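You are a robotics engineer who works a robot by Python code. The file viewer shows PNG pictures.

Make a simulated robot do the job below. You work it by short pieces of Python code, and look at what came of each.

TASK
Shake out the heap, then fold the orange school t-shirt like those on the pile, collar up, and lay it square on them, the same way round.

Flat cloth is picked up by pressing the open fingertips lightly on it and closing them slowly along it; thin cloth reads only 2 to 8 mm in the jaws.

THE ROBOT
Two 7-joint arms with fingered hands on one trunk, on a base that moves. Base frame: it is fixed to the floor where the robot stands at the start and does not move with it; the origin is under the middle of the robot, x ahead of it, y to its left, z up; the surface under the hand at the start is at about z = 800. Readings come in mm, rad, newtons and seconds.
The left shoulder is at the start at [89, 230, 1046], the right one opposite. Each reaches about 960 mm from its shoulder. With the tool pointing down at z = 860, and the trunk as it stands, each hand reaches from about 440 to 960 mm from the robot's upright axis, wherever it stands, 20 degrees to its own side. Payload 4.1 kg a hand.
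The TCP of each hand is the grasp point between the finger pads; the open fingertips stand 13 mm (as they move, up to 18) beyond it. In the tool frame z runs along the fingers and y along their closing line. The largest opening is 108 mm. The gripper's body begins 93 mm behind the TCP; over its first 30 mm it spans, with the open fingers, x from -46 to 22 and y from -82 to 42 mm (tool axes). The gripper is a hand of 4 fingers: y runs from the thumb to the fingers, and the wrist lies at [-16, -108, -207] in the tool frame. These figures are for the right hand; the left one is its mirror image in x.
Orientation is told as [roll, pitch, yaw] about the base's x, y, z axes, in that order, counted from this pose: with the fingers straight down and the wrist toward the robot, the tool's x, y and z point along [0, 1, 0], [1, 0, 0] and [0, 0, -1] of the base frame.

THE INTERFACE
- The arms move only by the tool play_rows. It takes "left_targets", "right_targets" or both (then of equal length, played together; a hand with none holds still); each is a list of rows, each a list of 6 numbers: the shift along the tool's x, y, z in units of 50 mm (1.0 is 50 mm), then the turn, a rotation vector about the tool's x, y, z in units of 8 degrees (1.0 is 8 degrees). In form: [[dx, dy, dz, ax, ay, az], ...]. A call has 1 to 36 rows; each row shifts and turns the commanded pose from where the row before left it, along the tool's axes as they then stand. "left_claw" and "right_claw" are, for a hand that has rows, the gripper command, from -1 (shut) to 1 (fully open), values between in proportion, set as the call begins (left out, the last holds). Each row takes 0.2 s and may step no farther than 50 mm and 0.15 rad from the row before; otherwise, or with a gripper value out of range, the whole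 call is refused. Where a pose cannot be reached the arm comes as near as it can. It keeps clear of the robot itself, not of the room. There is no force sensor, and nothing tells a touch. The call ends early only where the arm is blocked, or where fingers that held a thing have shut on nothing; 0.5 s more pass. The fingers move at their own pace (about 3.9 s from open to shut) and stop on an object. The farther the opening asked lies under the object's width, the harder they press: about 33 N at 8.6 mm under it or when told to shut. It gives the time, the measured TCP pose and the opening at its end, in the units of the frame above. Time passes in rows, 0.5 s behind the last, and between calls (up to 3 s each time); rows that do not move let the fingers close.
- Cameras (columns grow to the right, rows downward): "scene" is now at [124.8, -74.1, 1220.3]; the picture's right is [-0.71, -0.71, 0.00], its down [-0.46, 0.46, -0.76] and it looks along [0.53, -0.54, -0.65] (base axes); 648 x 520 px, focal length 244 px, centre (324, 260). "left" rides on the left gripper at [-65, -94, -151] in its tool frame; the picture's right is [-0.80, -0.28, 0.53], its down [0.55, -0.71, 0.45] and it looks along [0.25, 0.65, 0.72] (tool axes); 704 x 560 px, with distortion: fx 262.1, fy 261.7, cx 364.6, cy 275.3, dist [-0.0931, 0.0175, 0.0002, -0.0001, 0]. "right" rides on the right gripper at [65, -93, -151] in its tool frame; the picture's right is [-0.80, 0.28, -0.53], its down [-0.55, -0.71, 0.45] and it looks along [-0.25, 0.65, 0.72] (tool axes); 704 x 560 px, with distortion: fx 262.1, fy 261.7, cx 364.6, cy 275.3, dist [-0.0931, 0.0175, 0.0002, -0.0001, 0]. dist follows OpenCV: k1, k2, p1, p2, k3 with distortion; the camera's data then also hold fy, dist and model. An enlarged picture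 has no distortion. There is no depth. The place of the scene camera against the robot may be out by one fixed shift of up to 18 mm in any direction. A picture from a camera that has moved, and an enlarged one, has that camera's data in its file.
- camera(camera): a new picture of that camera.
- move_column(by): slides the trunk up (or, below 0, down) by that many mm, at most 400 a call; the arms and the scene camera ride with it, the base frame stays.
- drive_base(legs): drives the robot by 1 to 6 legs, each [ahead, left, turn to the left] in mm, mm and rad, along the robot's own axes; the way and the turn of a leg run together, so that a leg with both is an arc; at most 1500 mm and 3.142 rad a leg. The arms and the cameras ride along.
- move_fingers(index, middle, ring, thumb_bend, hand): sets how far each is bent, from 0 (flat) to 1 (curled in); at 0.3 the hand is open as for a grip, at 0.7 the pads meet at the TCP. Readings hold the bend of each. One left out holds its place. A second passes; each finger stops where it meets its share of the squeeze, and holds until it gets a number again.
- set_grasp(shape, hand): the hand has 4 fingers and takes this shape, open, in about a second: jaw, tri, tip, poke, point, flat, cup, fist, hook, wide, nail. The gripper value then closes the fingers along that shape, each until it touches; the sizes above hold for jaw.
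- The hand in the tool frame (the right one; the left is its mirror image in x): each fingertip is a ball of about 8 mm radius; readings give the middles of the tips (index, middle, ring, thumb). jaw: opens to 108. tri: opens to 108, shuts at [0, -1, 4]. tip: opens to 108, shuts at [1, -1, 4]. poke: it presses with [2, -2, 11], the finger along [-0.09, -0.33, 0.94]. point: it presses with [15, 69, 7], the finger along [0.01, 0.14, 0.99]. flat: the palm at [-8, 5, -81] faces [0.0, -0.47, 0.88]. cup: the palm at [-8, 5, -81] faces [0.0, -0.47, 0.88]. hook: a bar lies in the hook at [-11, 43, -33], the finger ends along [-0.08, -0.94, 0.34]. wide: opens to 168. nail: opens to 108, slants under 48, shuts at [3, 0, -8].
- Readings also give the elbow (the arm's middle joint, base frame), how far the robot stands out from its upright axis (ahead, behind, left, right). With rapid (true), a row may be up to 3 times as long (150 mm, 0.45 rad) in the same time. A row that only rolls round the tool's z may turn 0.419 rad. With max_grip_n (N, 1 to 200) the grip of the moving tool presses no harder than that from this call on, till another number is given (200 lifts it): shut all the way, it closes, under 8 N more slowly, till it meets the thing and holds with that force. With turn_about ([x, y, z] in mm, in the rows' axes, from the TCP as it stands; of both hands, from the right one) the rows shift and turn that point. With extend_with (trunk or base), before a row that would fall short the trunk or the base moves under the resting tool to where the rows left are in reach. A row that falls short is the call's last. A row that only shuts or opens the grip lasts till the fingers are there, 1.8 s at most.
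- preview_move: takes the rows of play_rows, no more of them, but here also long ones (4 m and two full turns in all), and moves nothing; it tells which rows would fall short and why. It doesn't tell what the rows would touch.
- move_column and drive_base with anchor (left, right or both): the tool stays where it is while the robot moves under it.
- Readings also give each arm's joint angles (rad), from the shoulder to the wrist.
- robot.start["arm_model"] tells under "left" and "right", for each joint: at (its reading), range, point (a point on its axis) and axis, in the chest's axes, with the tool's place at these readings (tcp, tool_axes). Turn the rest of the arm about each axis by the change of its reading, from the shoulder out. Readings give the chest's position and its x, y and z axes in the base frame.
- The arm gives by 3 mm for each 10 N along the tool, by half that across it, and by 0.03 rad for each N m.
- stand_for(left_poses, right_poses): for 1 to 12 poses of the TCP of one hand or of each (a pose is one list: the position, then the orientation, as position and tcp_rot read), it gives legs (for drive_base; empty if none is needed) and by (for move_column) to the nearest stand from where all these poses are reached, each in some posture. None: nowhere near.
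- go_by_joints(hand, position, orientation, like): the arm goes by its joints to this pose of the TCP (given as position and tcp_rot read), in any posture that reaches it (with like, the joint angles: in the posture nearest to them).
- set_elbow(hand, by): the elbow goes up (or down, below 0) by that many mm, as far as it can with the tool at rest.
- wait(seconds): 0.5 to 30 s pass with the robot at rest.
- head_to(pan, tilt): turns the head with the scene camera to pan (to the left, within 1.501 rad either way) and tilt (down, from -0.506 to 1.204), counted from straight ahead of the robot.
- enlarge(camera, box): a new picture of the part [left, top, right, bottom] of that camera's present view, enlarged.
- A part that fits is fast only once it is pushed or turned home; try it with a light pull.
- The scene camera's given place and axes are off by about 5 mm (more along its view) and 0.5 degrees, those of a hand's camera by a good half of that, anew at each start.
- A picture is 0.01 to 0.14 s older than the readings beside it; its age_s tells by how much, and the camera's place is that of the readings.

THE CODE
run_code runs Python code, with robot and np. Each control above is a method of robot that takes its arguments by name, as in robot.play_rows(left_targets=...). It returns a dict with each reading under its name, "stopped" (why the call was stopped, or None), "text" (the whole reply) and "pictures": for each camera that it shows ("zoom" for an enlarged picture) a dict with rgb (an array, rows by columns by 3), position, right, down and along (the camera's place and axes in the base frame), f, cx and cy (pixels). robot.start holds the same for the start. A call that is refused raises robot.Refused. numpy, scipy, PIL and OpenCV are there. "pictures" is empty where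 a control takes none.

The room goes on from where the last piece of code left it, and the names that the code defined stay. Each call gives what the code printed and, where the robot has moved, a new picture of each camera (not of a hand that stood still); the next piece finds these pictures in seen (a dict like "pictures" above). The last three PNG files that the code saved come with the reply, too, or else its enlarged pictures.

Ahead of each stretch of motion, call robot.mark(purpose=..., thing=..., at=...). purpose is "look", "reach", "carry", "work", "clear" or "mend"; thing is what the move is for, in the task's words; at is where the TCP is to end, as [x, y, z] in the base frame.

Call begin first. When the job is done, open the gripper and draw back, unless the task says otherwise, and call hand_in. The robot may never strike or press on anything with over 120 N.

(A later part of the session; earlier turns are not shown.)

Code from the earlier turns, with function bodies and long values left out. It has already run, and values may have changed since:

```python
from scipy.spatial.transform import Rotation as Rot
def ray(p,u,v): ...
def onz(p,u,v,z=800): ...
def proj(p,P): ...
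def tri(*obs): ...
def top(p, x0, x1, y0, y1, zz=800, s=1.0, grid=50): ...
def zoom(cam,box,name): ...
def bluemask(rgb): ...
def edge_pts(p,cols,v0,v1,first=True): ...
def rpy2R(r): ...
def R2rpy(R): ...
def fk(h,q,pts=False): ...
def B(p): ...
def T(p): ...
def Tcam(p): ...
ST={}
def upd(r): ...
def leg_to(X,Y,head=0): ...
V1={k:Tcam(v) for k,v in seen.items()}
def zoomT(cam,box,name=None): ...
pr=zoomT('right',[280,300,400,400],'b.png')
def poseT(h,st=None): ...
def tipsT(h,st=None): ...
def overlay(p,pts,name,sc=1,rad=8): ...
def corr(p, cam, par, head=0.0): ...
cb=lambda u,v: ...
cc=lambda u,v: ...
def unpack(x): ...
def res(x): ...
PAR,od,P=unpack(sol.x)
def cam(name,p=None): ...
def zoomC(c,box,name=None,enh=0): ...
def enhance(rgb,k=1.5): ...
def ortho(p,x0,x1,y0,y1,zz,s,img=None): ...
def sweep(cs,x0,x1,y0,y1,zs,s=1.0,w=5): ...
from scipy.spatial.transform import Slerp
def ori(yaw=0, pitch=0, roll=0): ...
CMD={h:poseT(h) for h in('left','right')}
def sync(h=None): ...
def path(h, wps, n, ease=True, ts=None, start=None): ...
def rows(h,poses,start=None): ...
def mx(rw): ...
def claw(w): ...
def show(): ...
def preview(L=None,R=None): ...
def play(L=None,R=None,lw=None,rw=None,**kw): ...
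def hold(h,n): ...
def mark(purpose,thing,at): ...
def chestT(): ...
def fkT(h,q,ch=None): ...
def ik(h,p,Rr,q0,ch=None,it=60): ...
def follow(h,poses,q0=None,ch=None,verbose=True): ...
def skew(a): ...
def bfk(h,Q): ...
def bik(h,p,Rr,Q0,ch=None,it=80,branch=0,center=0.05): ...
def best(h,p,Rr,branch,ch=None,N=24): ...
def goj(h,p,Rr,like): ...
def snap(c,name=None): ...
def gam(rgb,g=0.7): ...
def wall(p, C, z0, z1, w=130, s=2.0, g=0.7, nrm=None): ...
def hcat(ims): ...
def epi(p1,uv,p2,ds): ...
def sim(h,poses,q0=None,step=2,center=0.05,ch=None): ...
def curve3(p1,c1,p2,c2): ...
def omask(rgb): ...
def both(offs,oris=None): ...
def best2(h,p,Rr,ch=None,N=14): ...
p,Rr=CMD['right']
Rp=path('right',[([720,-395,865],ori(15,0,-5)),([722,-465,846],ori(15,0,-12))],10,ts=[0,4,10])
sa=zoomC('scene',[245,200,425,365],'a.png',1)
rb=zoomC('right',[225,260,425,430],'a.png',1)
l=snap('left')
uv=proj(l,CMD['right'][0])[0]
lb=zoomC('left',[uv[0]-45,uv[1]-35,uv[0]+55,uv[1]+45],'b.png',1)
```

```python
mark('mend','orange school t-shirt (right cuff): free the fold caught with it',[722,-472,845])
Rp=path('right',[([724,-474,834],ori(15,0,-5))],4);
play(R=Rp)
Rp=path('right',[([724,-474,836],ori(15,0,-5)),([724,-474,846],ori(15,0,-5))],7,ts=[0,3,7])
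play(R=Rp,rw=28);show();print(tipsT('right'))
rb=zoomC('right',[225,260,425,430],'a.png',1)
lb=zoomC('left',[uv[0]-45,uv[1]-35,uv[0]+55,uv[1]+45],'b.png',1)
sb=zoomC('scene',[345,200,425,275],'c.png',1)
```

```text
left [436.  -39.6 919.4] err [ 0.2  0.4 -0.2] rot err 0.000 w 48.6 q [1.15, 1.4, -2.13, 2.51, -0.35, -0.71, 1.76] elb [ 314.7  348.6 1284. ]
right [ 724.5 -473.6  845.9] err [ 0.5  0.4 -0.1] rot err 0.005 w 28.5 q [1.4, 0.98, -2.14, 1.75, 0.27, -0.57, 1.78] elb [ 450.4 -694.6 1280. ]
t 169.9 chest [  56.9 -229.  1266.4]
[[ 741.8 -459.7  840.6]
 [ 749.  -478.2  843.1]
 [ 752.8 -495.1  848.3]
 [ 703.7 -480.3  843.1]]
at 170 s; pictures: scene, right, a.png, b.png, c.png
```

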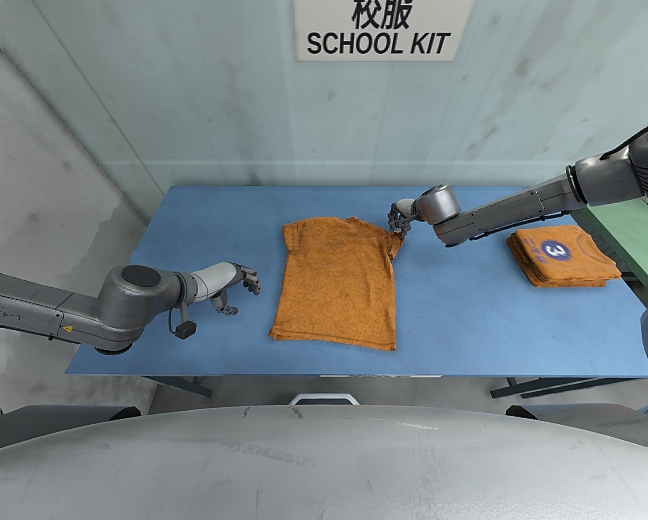

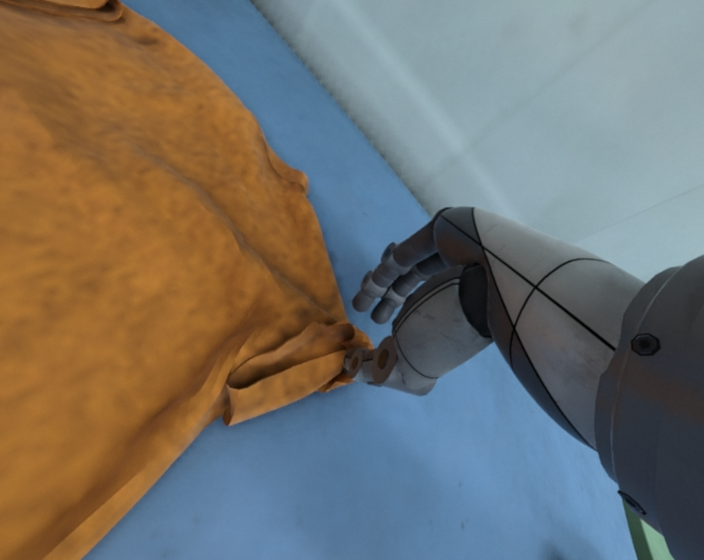

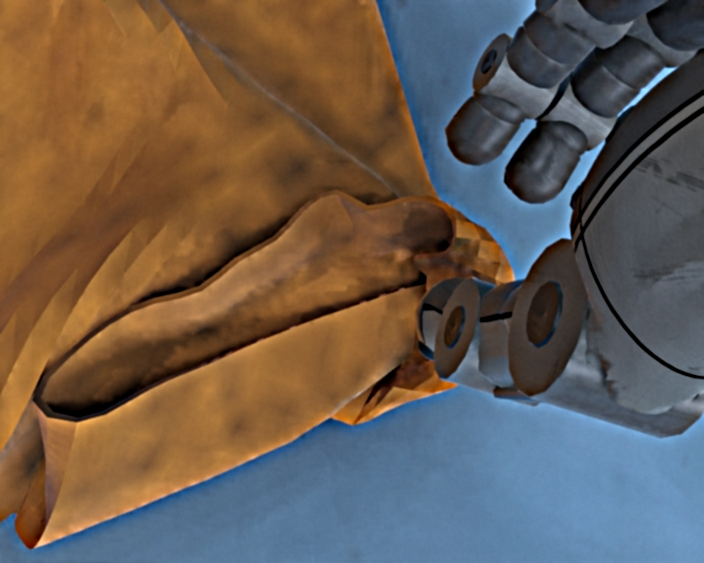

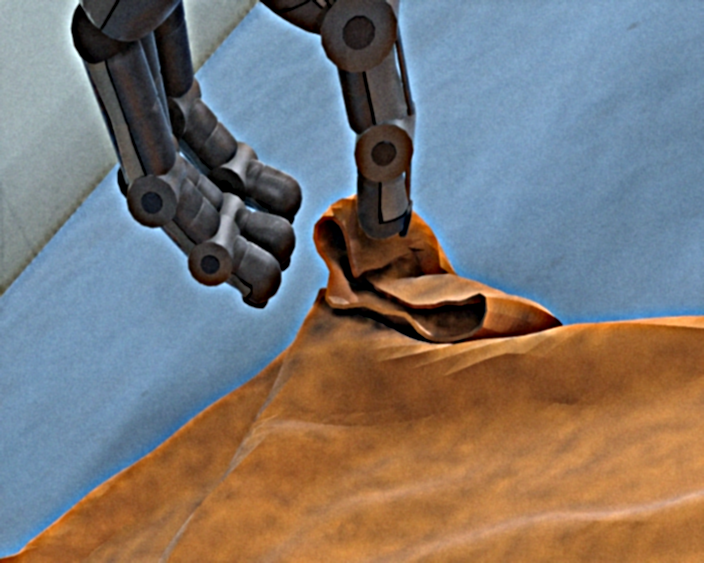

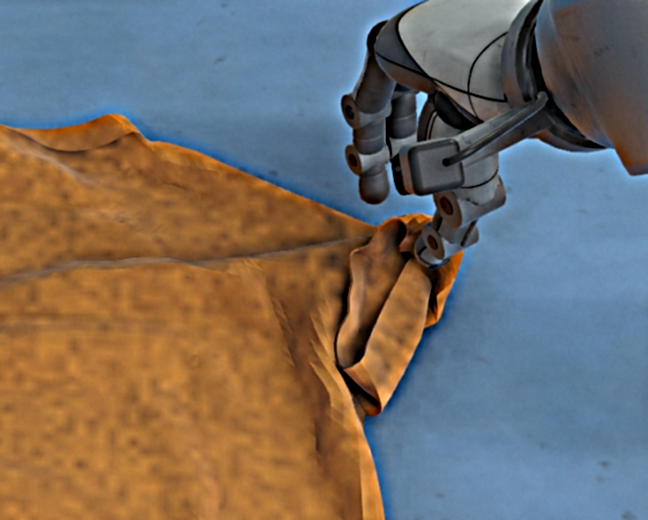

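```python
print('corner',tri((rb,447,212),(lb,322,220),(sb,398,221)))
print('inner',tri((rb,335,190),(lb,335,306),(sb,352,252)))
print('ridge',tri((rb,400,197),(lb,320,291),(sb,370,238)))
print('outer edge',tri((rb,420,285),(lb,370,279),(sb,413,258)))
print('nearcorner',tri((rb,75,420),(lb,485,298),(sb,358,365)))
print(tipsT('right'))
```

```text
corner (array([ 709.3, -461.6,  859.9]), [1.3, 1.2, 2.5])
inner (array([ 705., -445.,  841.]), [1.9, 1.0, 1.7])
ridge (array([ 716.1, -455.6,  840.7]), [2.2, 1.1, 3.1])
outer edge (array([ 712. , -476.1,  830.6]), [1.0, 1.8, 2.8])
nearcorner (array([ 645.1, -440. ,  835.6]), [2.3, 2.1, 3.9])
[[ 741.8 -459.7  840.6]
 [ 749.  -478.2  843.1]
 [ 752.8 -495.1  848.3]
 [ 703.7 -480.3  843.1]]
at 170 s; pictures: none, as the robot has not moved
```

```python
G4=np.array([712,-471,853.]);RG4=ori(10,0,18)
Rp=path('right',[(G4,RG4)],4)
play(R=Rp)
play(R=hold('right',6),rw=0);print(ST['right_fingertips'],ST['right_bend'])
rb=zoomC('right',[225,260,425,430],'a.png',1)
lb=zoomC('left',[uv[0]-45,uv[1]-35,uv[0]+55,uv[1]+45],'b.png',1)
```

```text
[[9.8, 1.3, 4.2], [-10.5, 2.6, 4.8], [-28.2, 0.4, 1.5], [2.0, -3.3, 3.1]] [0.7, 0.71, 0.72, 0.7]
at 175 s; pictures: scene, right, a.png, b.png
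```

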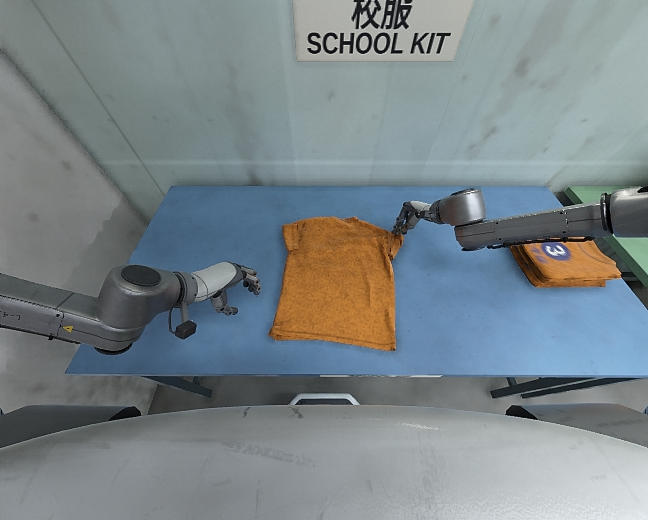

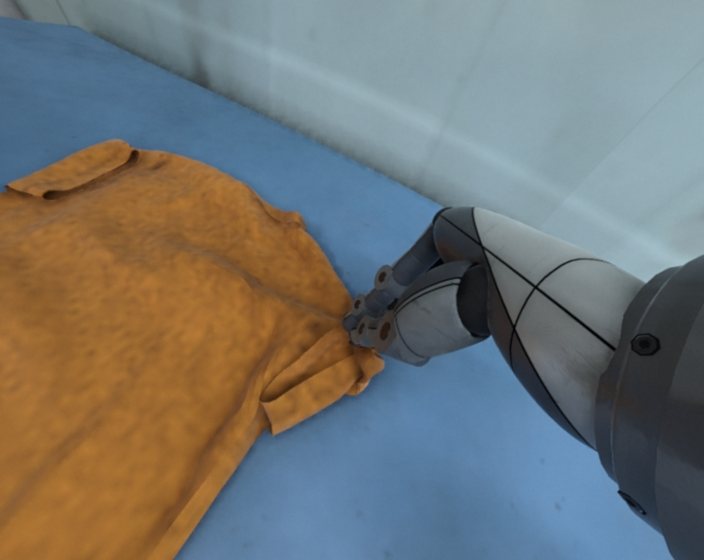

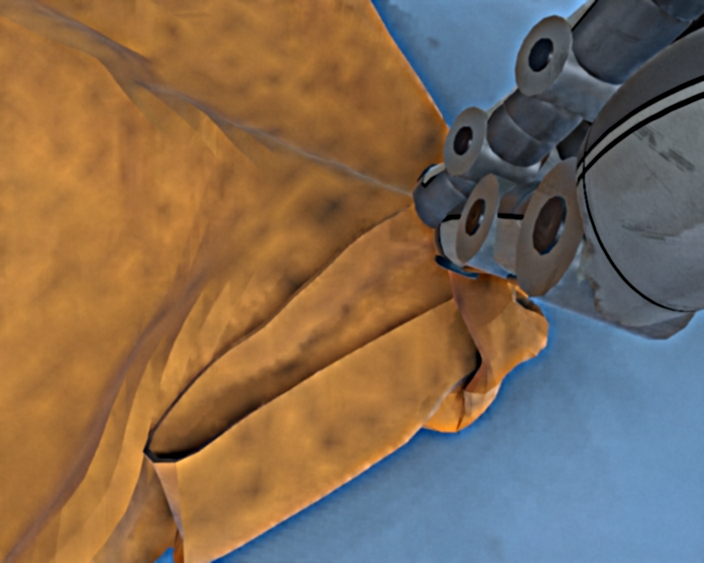

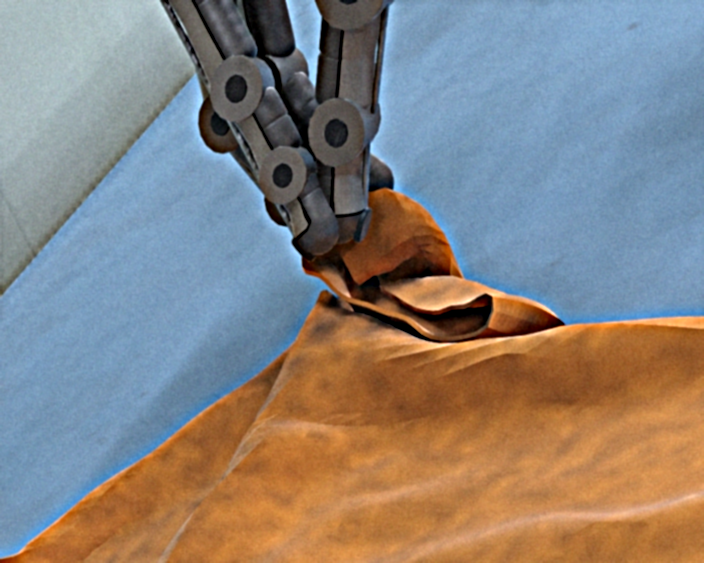

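```python
mark('work','orange school t-shirt: unfold the right sleeve',[700,-535,840])
Rp=path('right',[([709,-495,860],ori(10,0,12)),([700,-535,842],ori(10,0,0))],8,ts=[0,3,8])
play(R=Rp);show();print(ST['right_fingertips'],ST['right_bend'])
rb=zoomC('right',[200,240,440,450],'a.png',1)
lb=zoomC('left',[uv[0]-45,uv[1]-45,uv[0]+55,uv[1]+35],'b.png',1)
sb=zoomC('scene',[345,200,445,285],'c.png',1)
```

```text
left [435.9 -40.  919.5] err [ 0.1  0.  -0.1] rot err 0.000 w 48.6 q [1.14, 1.4, -2.13, 2.51, -0.36, -0.71, 1.76] elb [ 315.7  349.  1285. ]
right [ 700.2 -535.2  841.9] err [ 0.2 -0.2 -0.1] rot err 0.002 w 0.0 q [1.28, 1.14, -2.06, 1.77, 0.19, -0.48, 1.84] elb [ 405.1 -744.7 1273. ]
t 176.7 chest [  56.5 -229.5 1268.7]
[[9.8, 1.3, 4.2], [-10.5, 2.6, 4.8], [-28.2, 0.4, 1.5], [2.0, -3.3, 3.1]] [0.7, 0.71, 0.72, 0.7]
at 177 s; pictures: scene, right, a.png, b.png, c.png
```

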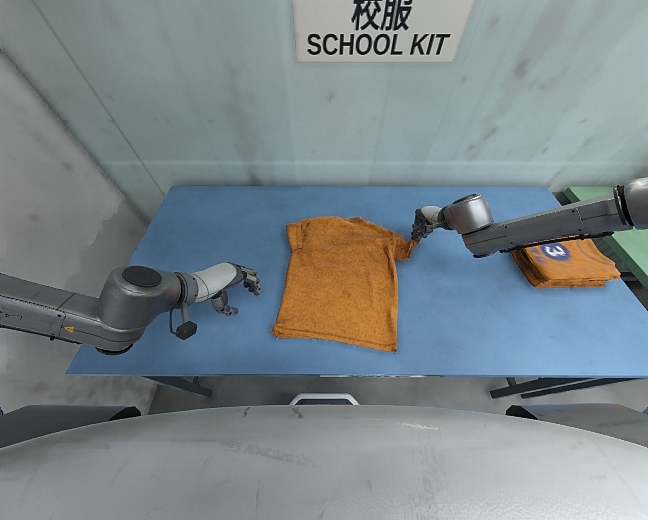

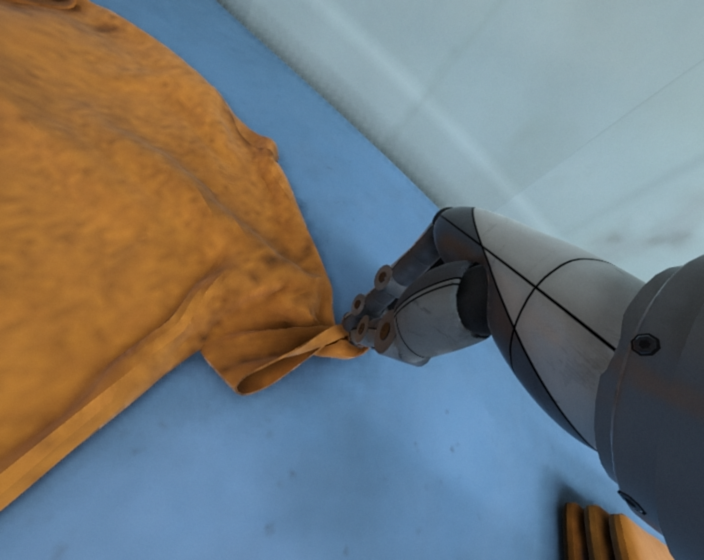

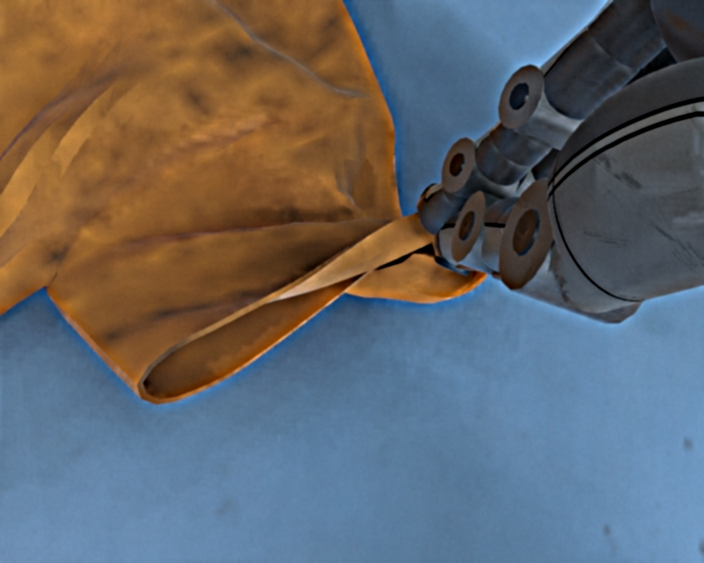

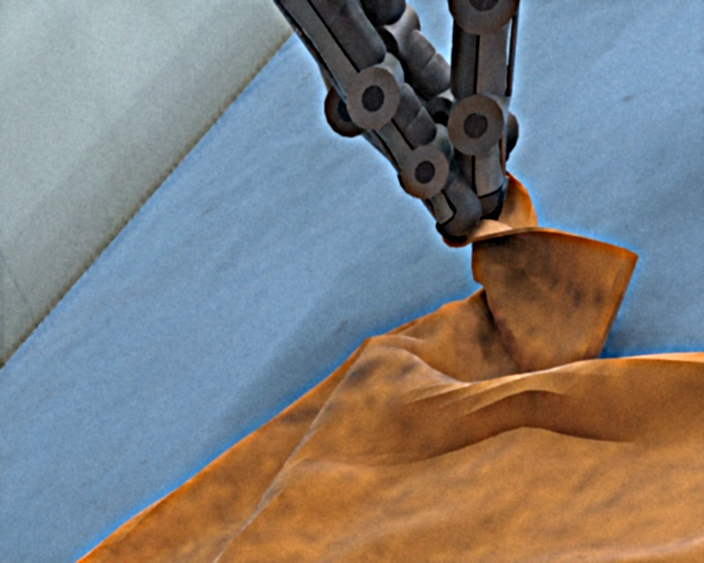

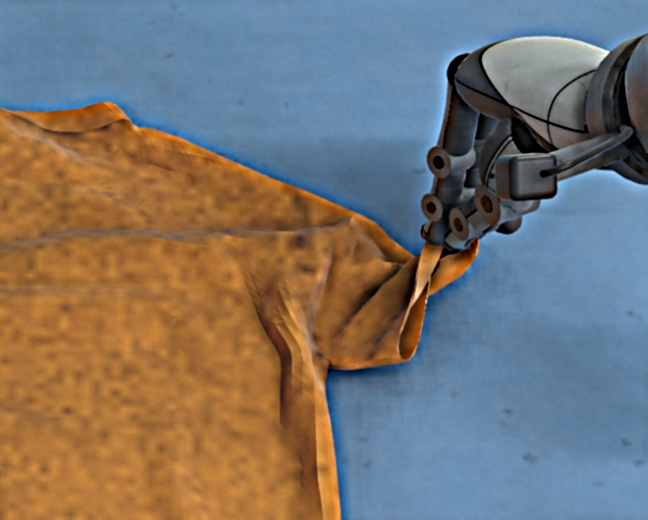

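```python
sa=zoomC('scene',[255,200,435,365])
top(sa,330,870,-600,-40,zz=809,s=1.7).save('a.png')
ps=zoomC('scene',[500,205,630,305],'b.png')
top(ps,480,780,-1150,-820,zz=852,s=2.6).save('c.png')
```

```text
at 177 s; pictures: a.png, b.png, c.png
```

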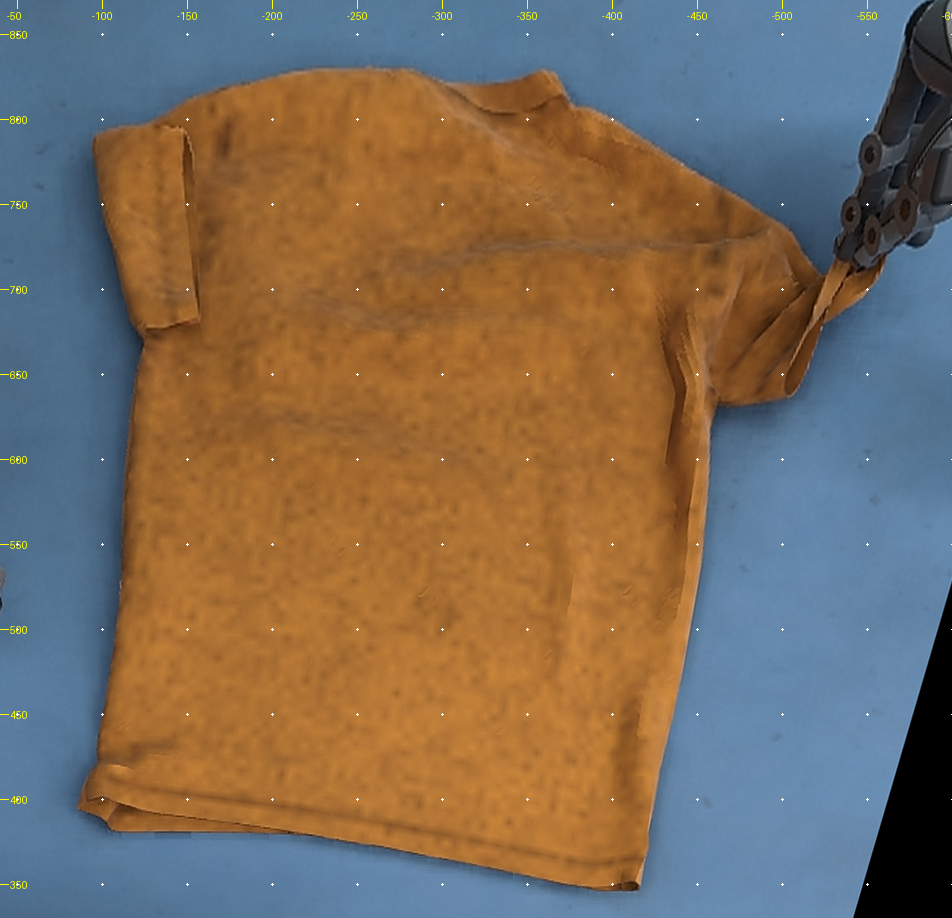

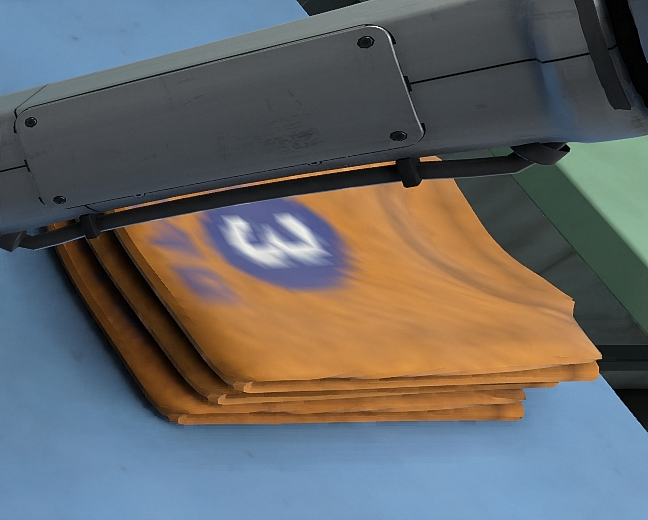

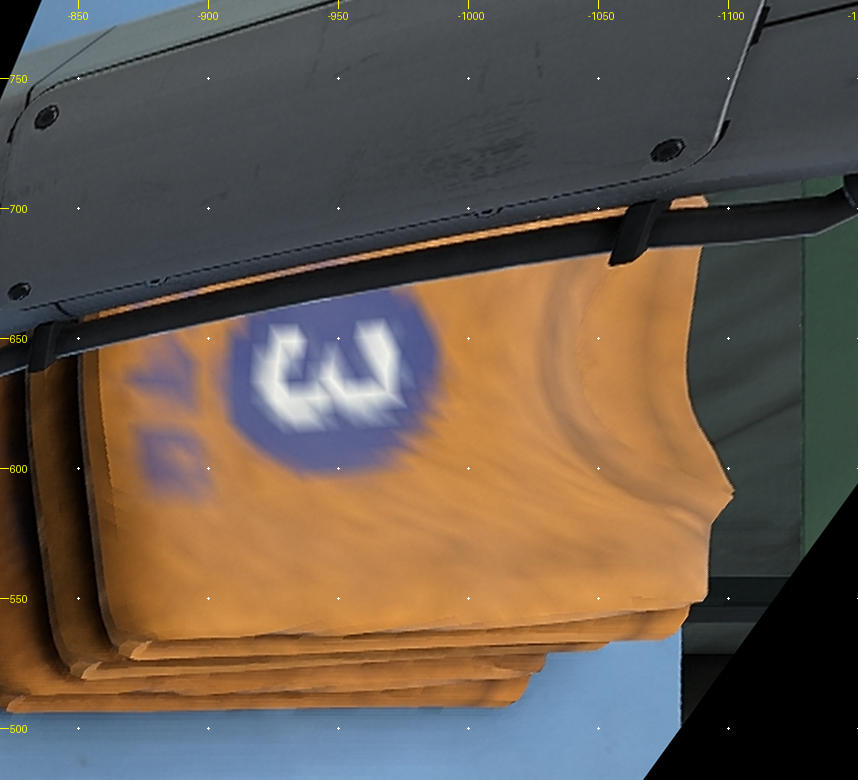

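```python
O=np.array([372,-256,0.]);AX=np.radians(-7.9);ea=np.array([np.cos(AX),np.sin(AX),0]);eb=np.array([-np.sin(AX),np.cos(AX),0])
def SU(s,u,z): return O+s*ea+u*eb+np.array([0,0,z])
G5=np.array([373.7,-406.4,814.]);RG5=ori(-95,0,0)
mark('reach','orange school t-shirt (right hem corner)',G5)
Lp=path('left',[([400,-300,900],ori(-80,0,0)),(G5+[0,0,45],RG5)],15)
preview(L=Lp)
play(L=Lp,lw=38);show();print(ST['left_fingertips'])
la=zoomC('left',[330,280,530,440],'a.png',1)
top(la,310,450,-470,-330,zz=808,s=5,grid=10).save('b.png')
```

```text
L (31.0, 0.091) every row is in reach
left fingertips at the last pose, as now bent (base frame): [[168.0, -543.0, 855.0], [184.0, -551.0, 855.0], [200.0, -559.0, 859.0], [208.0, -491.0, 856.0]]
left [ 373.7 -406.1  859.1] err [-0.   0.3  0.1] rot err 0.002 w 39.0 q [1.62, 0.21, -2.12, 2.03, 0.16, -0.46, 1.44] elb [ 523.4  -54.2 1266. ]
right [ 700.2 -536.   841.8] err [ 0.2 -1.  -0.2] rot err 0.003 w 0.0 q [1.31, 1.15, -2.08, 1.79, 0.2, -0.49, 1.83] elb [ 404.6 -746.  1273. ]
t 181.0 chest [  57.5 -231.8 1259.4]
[[-7.6, 26.1, 3.2], [9.7, 26.1, 3.9], [27.5, 28.2, 0.0], [1.3, -26.9, 3.2]]
at 181 s; pictures: scene, left, a.png, b.png
```

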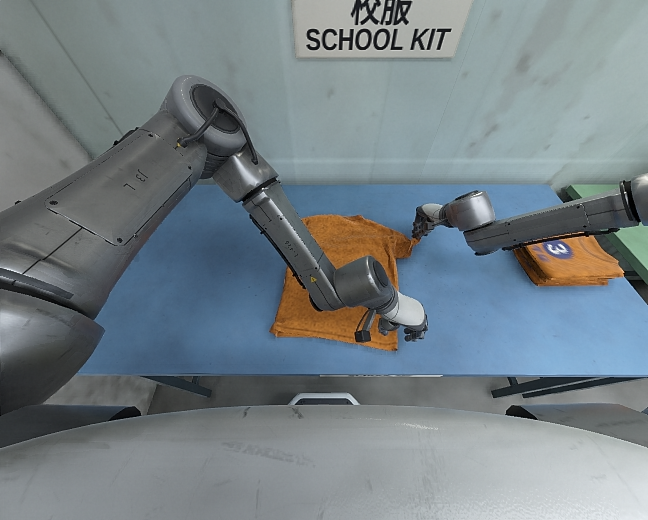

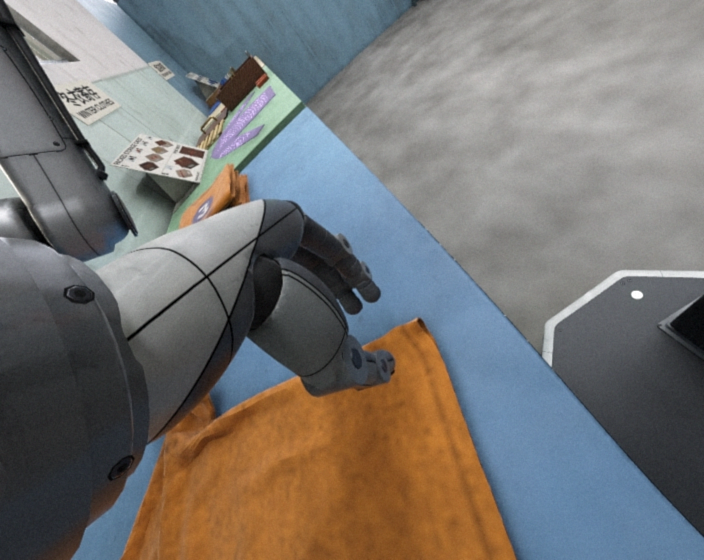

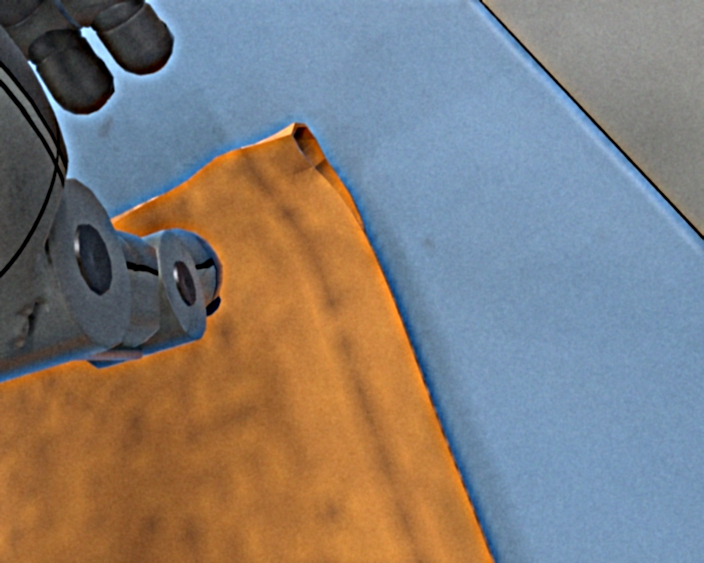

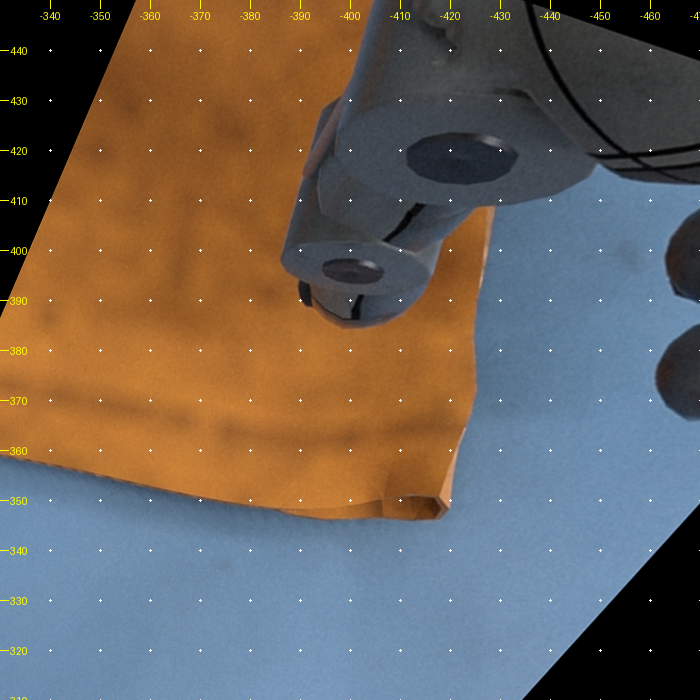

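```python
G5=np.array([371.5,-410,814.])
Lp=path('left',[(G5,RG5)],6)
play(L=Lp);show();print(ST['left_fingertips'],tipsT('left'))
la=zoomC('left',[310,260,450,410],'a.png',1)
```

```text
left [ 371.6 -409.2  814.5] err [0.1 0.8 0.5] rot err 0.002 w 39.0 q [1.51, 0.17, -2.15, 1.94, 0.13, -0.46, 1.41] elb [ 518.4  -55.2 1219. ]
right [ 700.2 -536.   841.9] err [ 0.2 -1.  -0.1] rot err 0.003 w 0.0 q [1.31, 1.15, -2.08, 1.79, 0.2, -0.49, 1.83] elb [ 404.6 -746.  1273. ]
t 182.7 chest [  57.4 -231.7 1259.4]
[[-7.6, 26.1, 3.2], [9.7, 26.1, 3.9], [27.5, 28.2, 0.0], [1.3, -26.9, 3.2]] [[ 361.8 -434.5  811.2]
 [ 379.  -436.   810.5]
 [ 396.6 -439.7  814.4]
 [ 375.2 -382.5  811.4]]
at 183 s; pictures: scene, left, a.png
```

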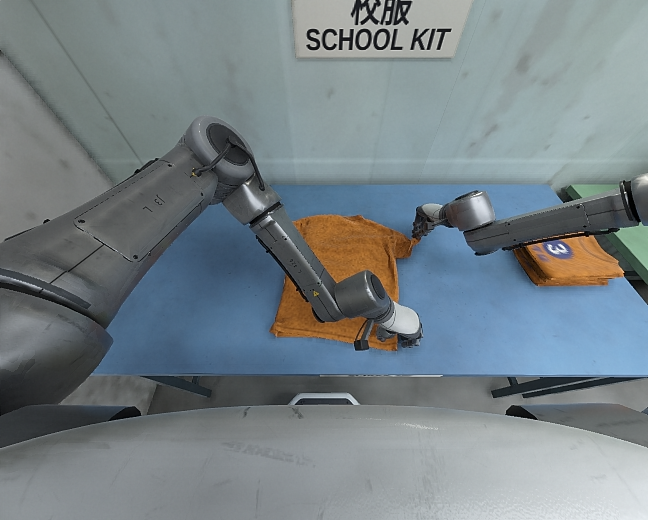

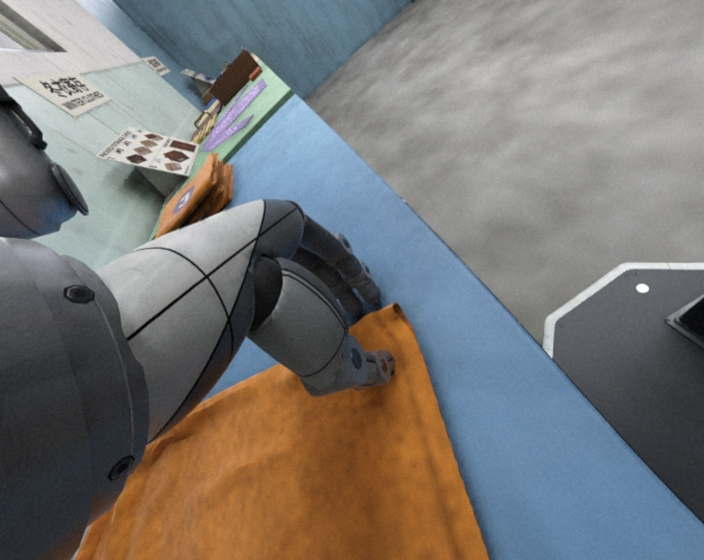

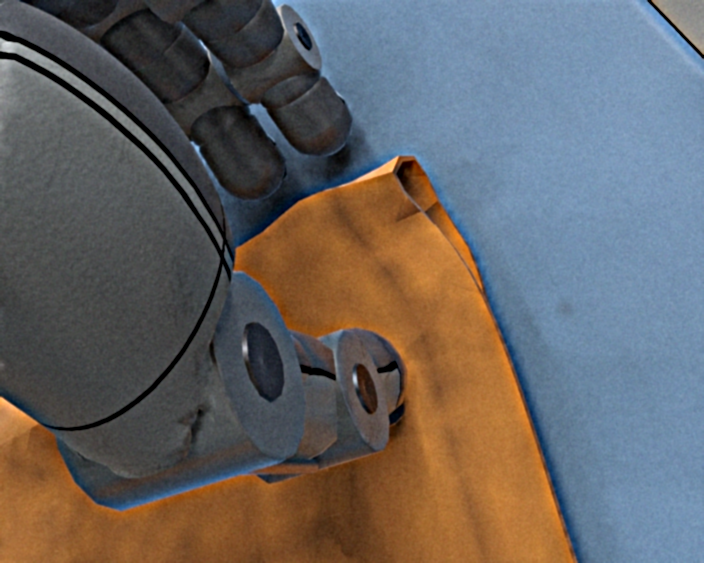

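```python
G5=np.array([371.5,-410,811.5])
play(L=path('left',[(G5,RG5)],1,ease=False));print(poseT('left')[0],ST['left_fingertips'])
play(L=hold('left',8),lw=0);show();print(ST['left_fingertips'],ST['left_bend'])
la=zoomC('left',[310,260,450,410],'a.png',1)
```

```text
[ 371.5 -409.2  813.3] [[-7.6, 26.1, 3.2], [9.7, 26.1, 3.9], [27.5, 28.2, 0.0], [1.3, -26.9, 3.2]]
left [ 371.7 -409.1  813.8] err [0.2 0.9 2.3] rot err 0.004 w 0.0 q [1.51, 0.17, -2.15, 1.93, 0.13, -0.46, 1.4] elb [ 518.4  -55.2 1219. ]
right [ 700. -536.  842.] err [ 0. -1.  0.] rot err 0.003 w 0.0 q [1.31, 1.15, -2.08, 1.79, 0.2, -0.49, 1.83] elb [ 404.6 -746.  1273. ]
t 187.5 chest [  57.1 -231.4 1259.5]
[[-9.5, 2.0, 4.1], [8.5, 2.5, 4.5], [27.3, 1.5, -0.1], [-0.3, -8.4, 2.7]] [0.7, 0.71, 0.71, 0.7]
at 188 s; pictures: scene, left, a.png
```

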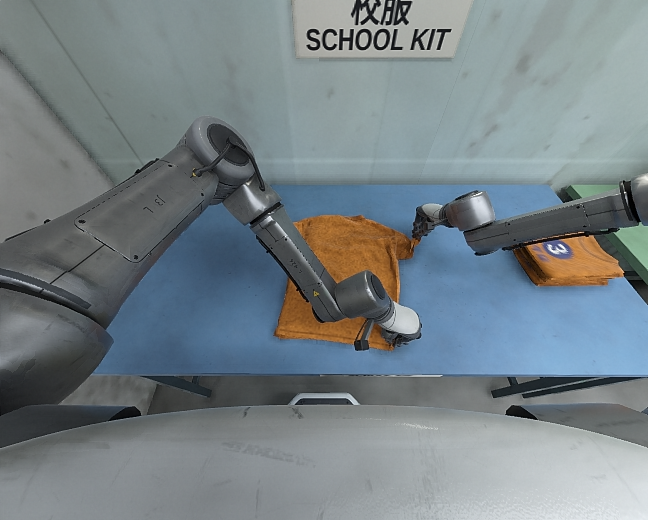

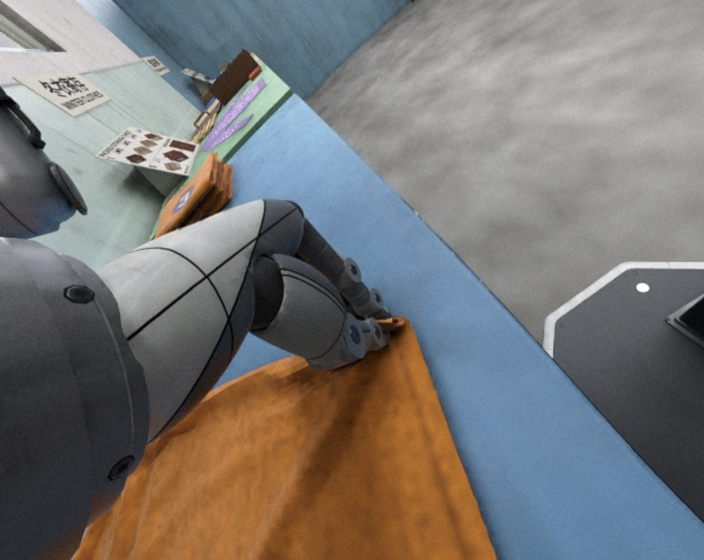

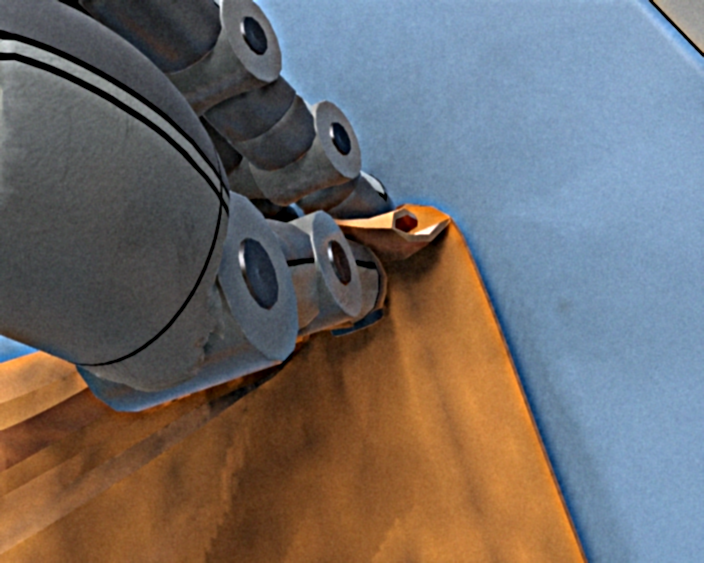

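```python
sa=zoomC('scene',[255,200,435,365])
top(sa,330,870,-600,-40,zz=809,s=1.7).save('a.png')
prc=corr(pr,'right',PAR);top(prc,490,790,-1130,-830,zz=850,s=2.6).save('b.png')
top(corr(V1['scene'],'scene',PAR),490,790,-1130,-830,zz=850,s=2.6).save('c.png')
```

```text
at 192 s; pictures: a.png, b.png, c.png
```

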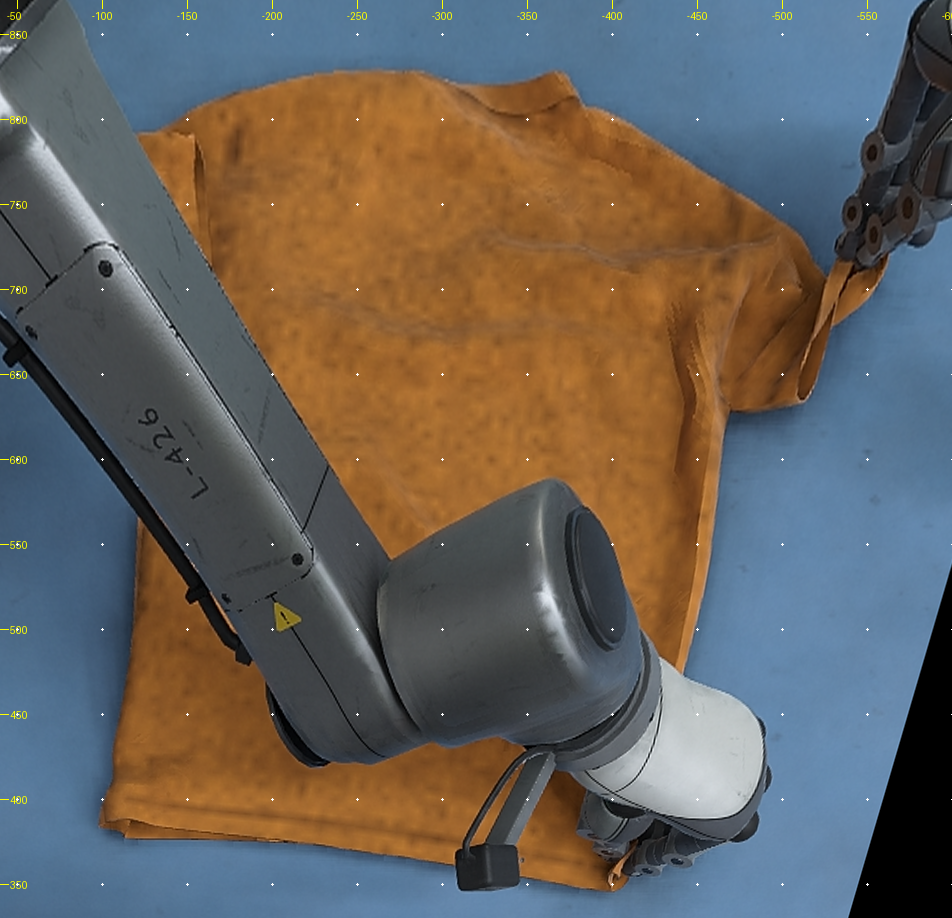

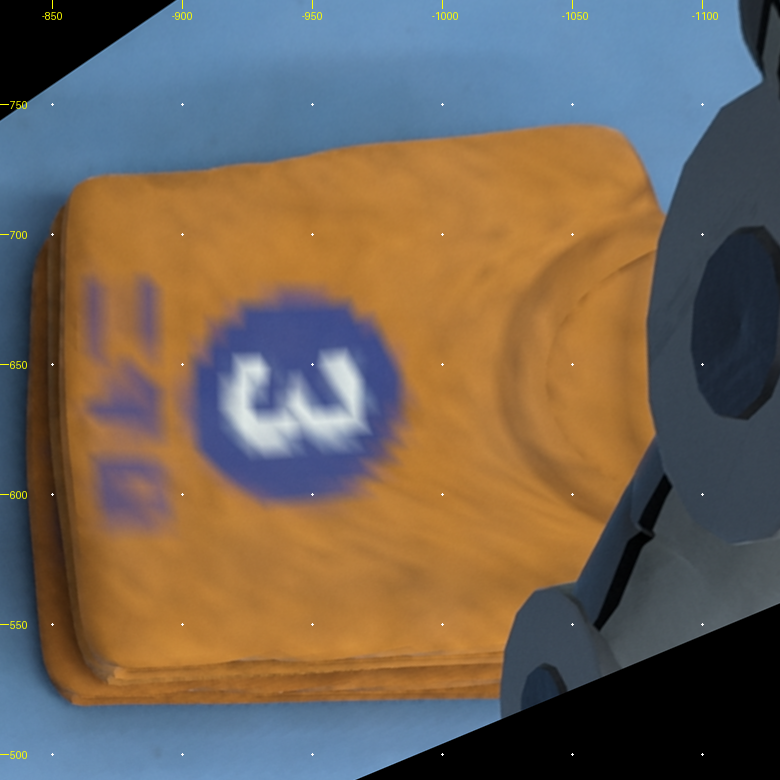

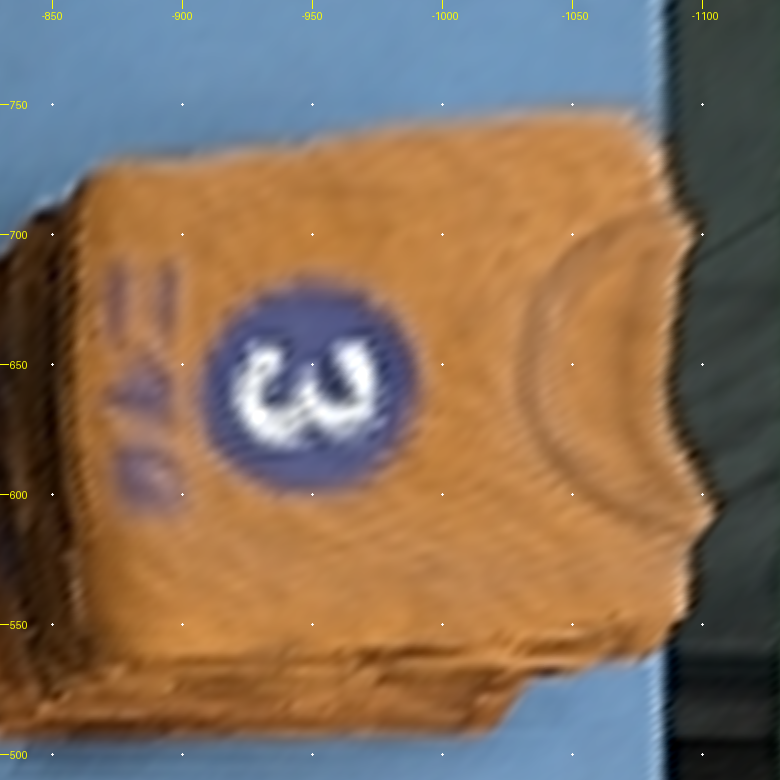

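```python
TZ=801.
def setframe(o,deg):
    global O,AX,ea,eb
    O=np.array([o[0],o[1],0.]);AX=np.radians(deg);ea=np.array([np.cos(AX),np.sin(AX),0]);eb=np.array([-np.sin(AX),np.cos(AX),0])
def su(p): return np.array([(p-O)@ea,(p-O)@eb,p[2]])
setframe((370,-268),-7.1)
print(su(CMD['left'][0]),su(CMD['right'][0]))
def arc(h,end,height,Rend,n,lead=0.0):
    p0,R_0=CMD[h];sl=Slerp([0,1],Rot.from_matrix(np.array([R_0,Rend])));out=[]
    for i in range(1,n+1):
        u=i/n;u=u*u*(3-2*u)*0.6+0.4*u;th=np.pi*u;w=(1-np.cos(th))/2
        p=p0+(end-p0)*w+np.array([0,0,height*np.sin(th)]);out.append((p,sl(w).as_matrix()))
    return out
eL=SU(21,-60,828);eR=SU(366,48,838)
mark('work','orange school t-shirt: fold the right side in',eR)
Lp=arc('left',eL,36,ori(-97,28,0),24);Rp=arc('right',eR,105,ori(15,0,0),24)
print([int(np.linalg.norm(a[0]-b[0])) for a,b in zip(Lp,Rp)])
preview(Lp,Rp)
play(Lp,Rp);show()
sa=zoomC('scene',[255,200,435,365])
top(sa,330,870,-600,-40,zz=812,s=1.7).save('a.png')
```

```text
[  19.  -140.7  811.5] [ 360.5 -224.2  842. ]
[353, 353, 353, 354, 354, 354, 354, 354, 354, 354, 354, 354, 355, 356, 357, 358, 359, 360, 360, 361, 361, 361, 361, 361]
L (7.2, 0.041) R (23.1, 0.007) every row is in reach
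left fingertips at the last pose, as now bent (base frame): [[219.0, -450.0, 825.0], [234.0, -459.0, 824.0], [253.0, -466.0, 828.0], [231.0, -445.0, 821.0]]
right fingertips at the last pose, as now bent (base frame): [[585.0, -518.0, 834.0], [583.0, -539.0, 833.0], [578.0, -556.0, 837.0], [579.0, -526.0, 835.0]]
left [ 383.6 -329.6  827.9] err [ 0.2  0.6 -0.1] rot err 0.002 w 0.0 q [0.87, 0.65, -1.77, 1.93, -0.44, -0.02, 1.2] elb [ 417.7  178.  1066. ]
right [ 739.7 -266.2  838.4] err [ 0.6 -0.6  0.4] rot err 0.002 w 0.0 q [1.47, 0.59, -2.07, 1.63, 0.5, -0.7, 1.87] elb [ 515.5 -556.3 1251. ]
t 198.3 chest [  57.7 -229.4 1259.8]
at 198 s; pictures: scene, right, left, a.png
```

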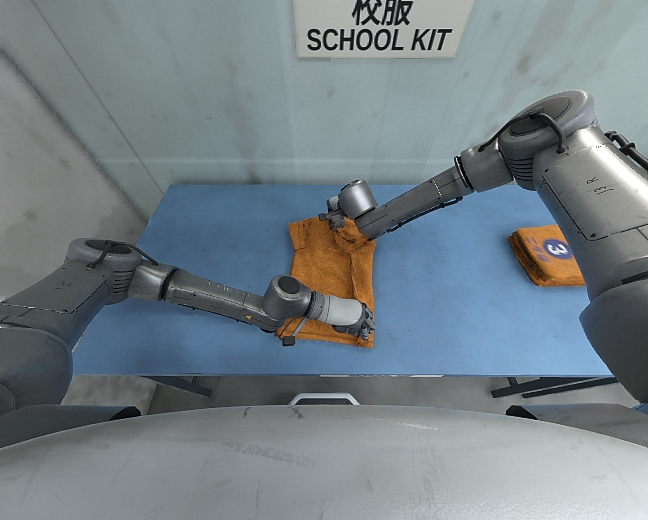

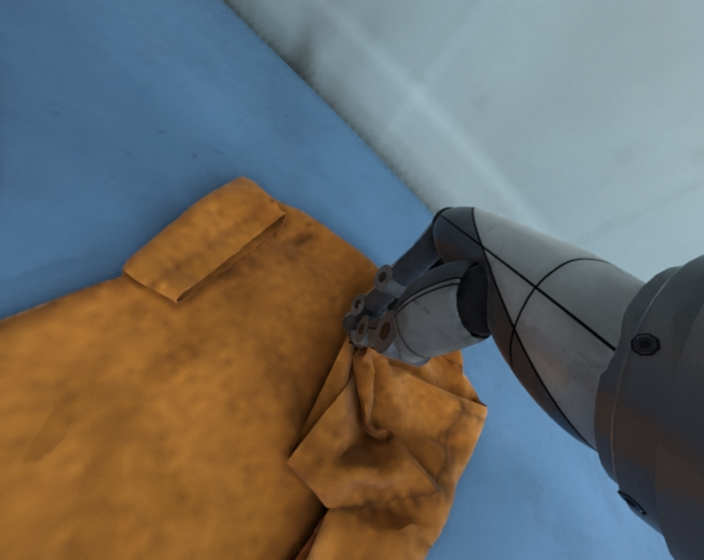

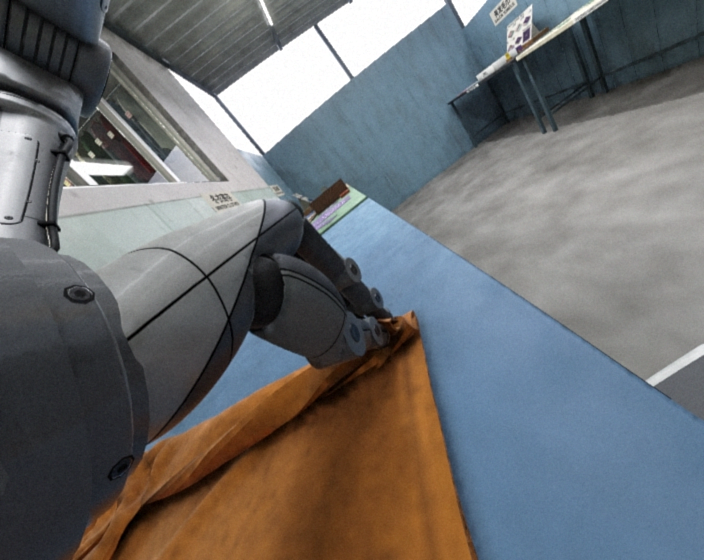

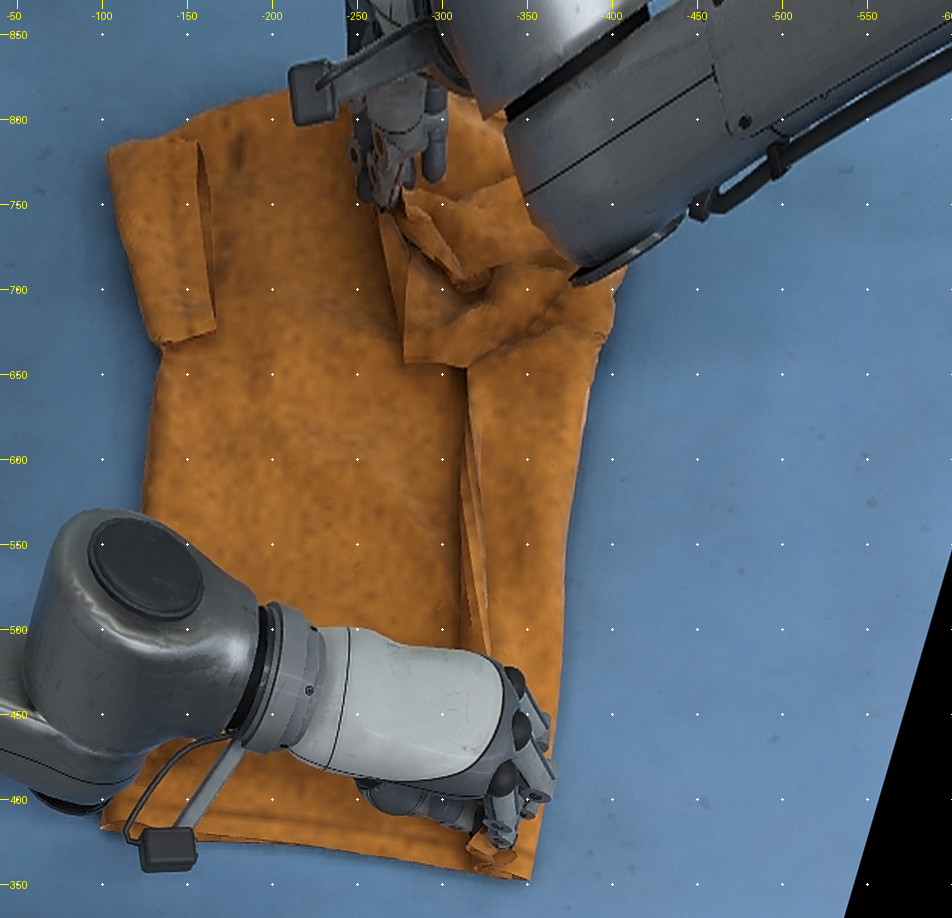

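```python
rb=zoomC('right',[260,300,520,560],'a.png',1)
lb=zoomC('left',[250,270,470,470],'b.png',1)
sb=zoomC('scene',[310,205,390,285],'c.png',1)
```

```text
at 198 s; pictures: a.png, b.png, c.png
```

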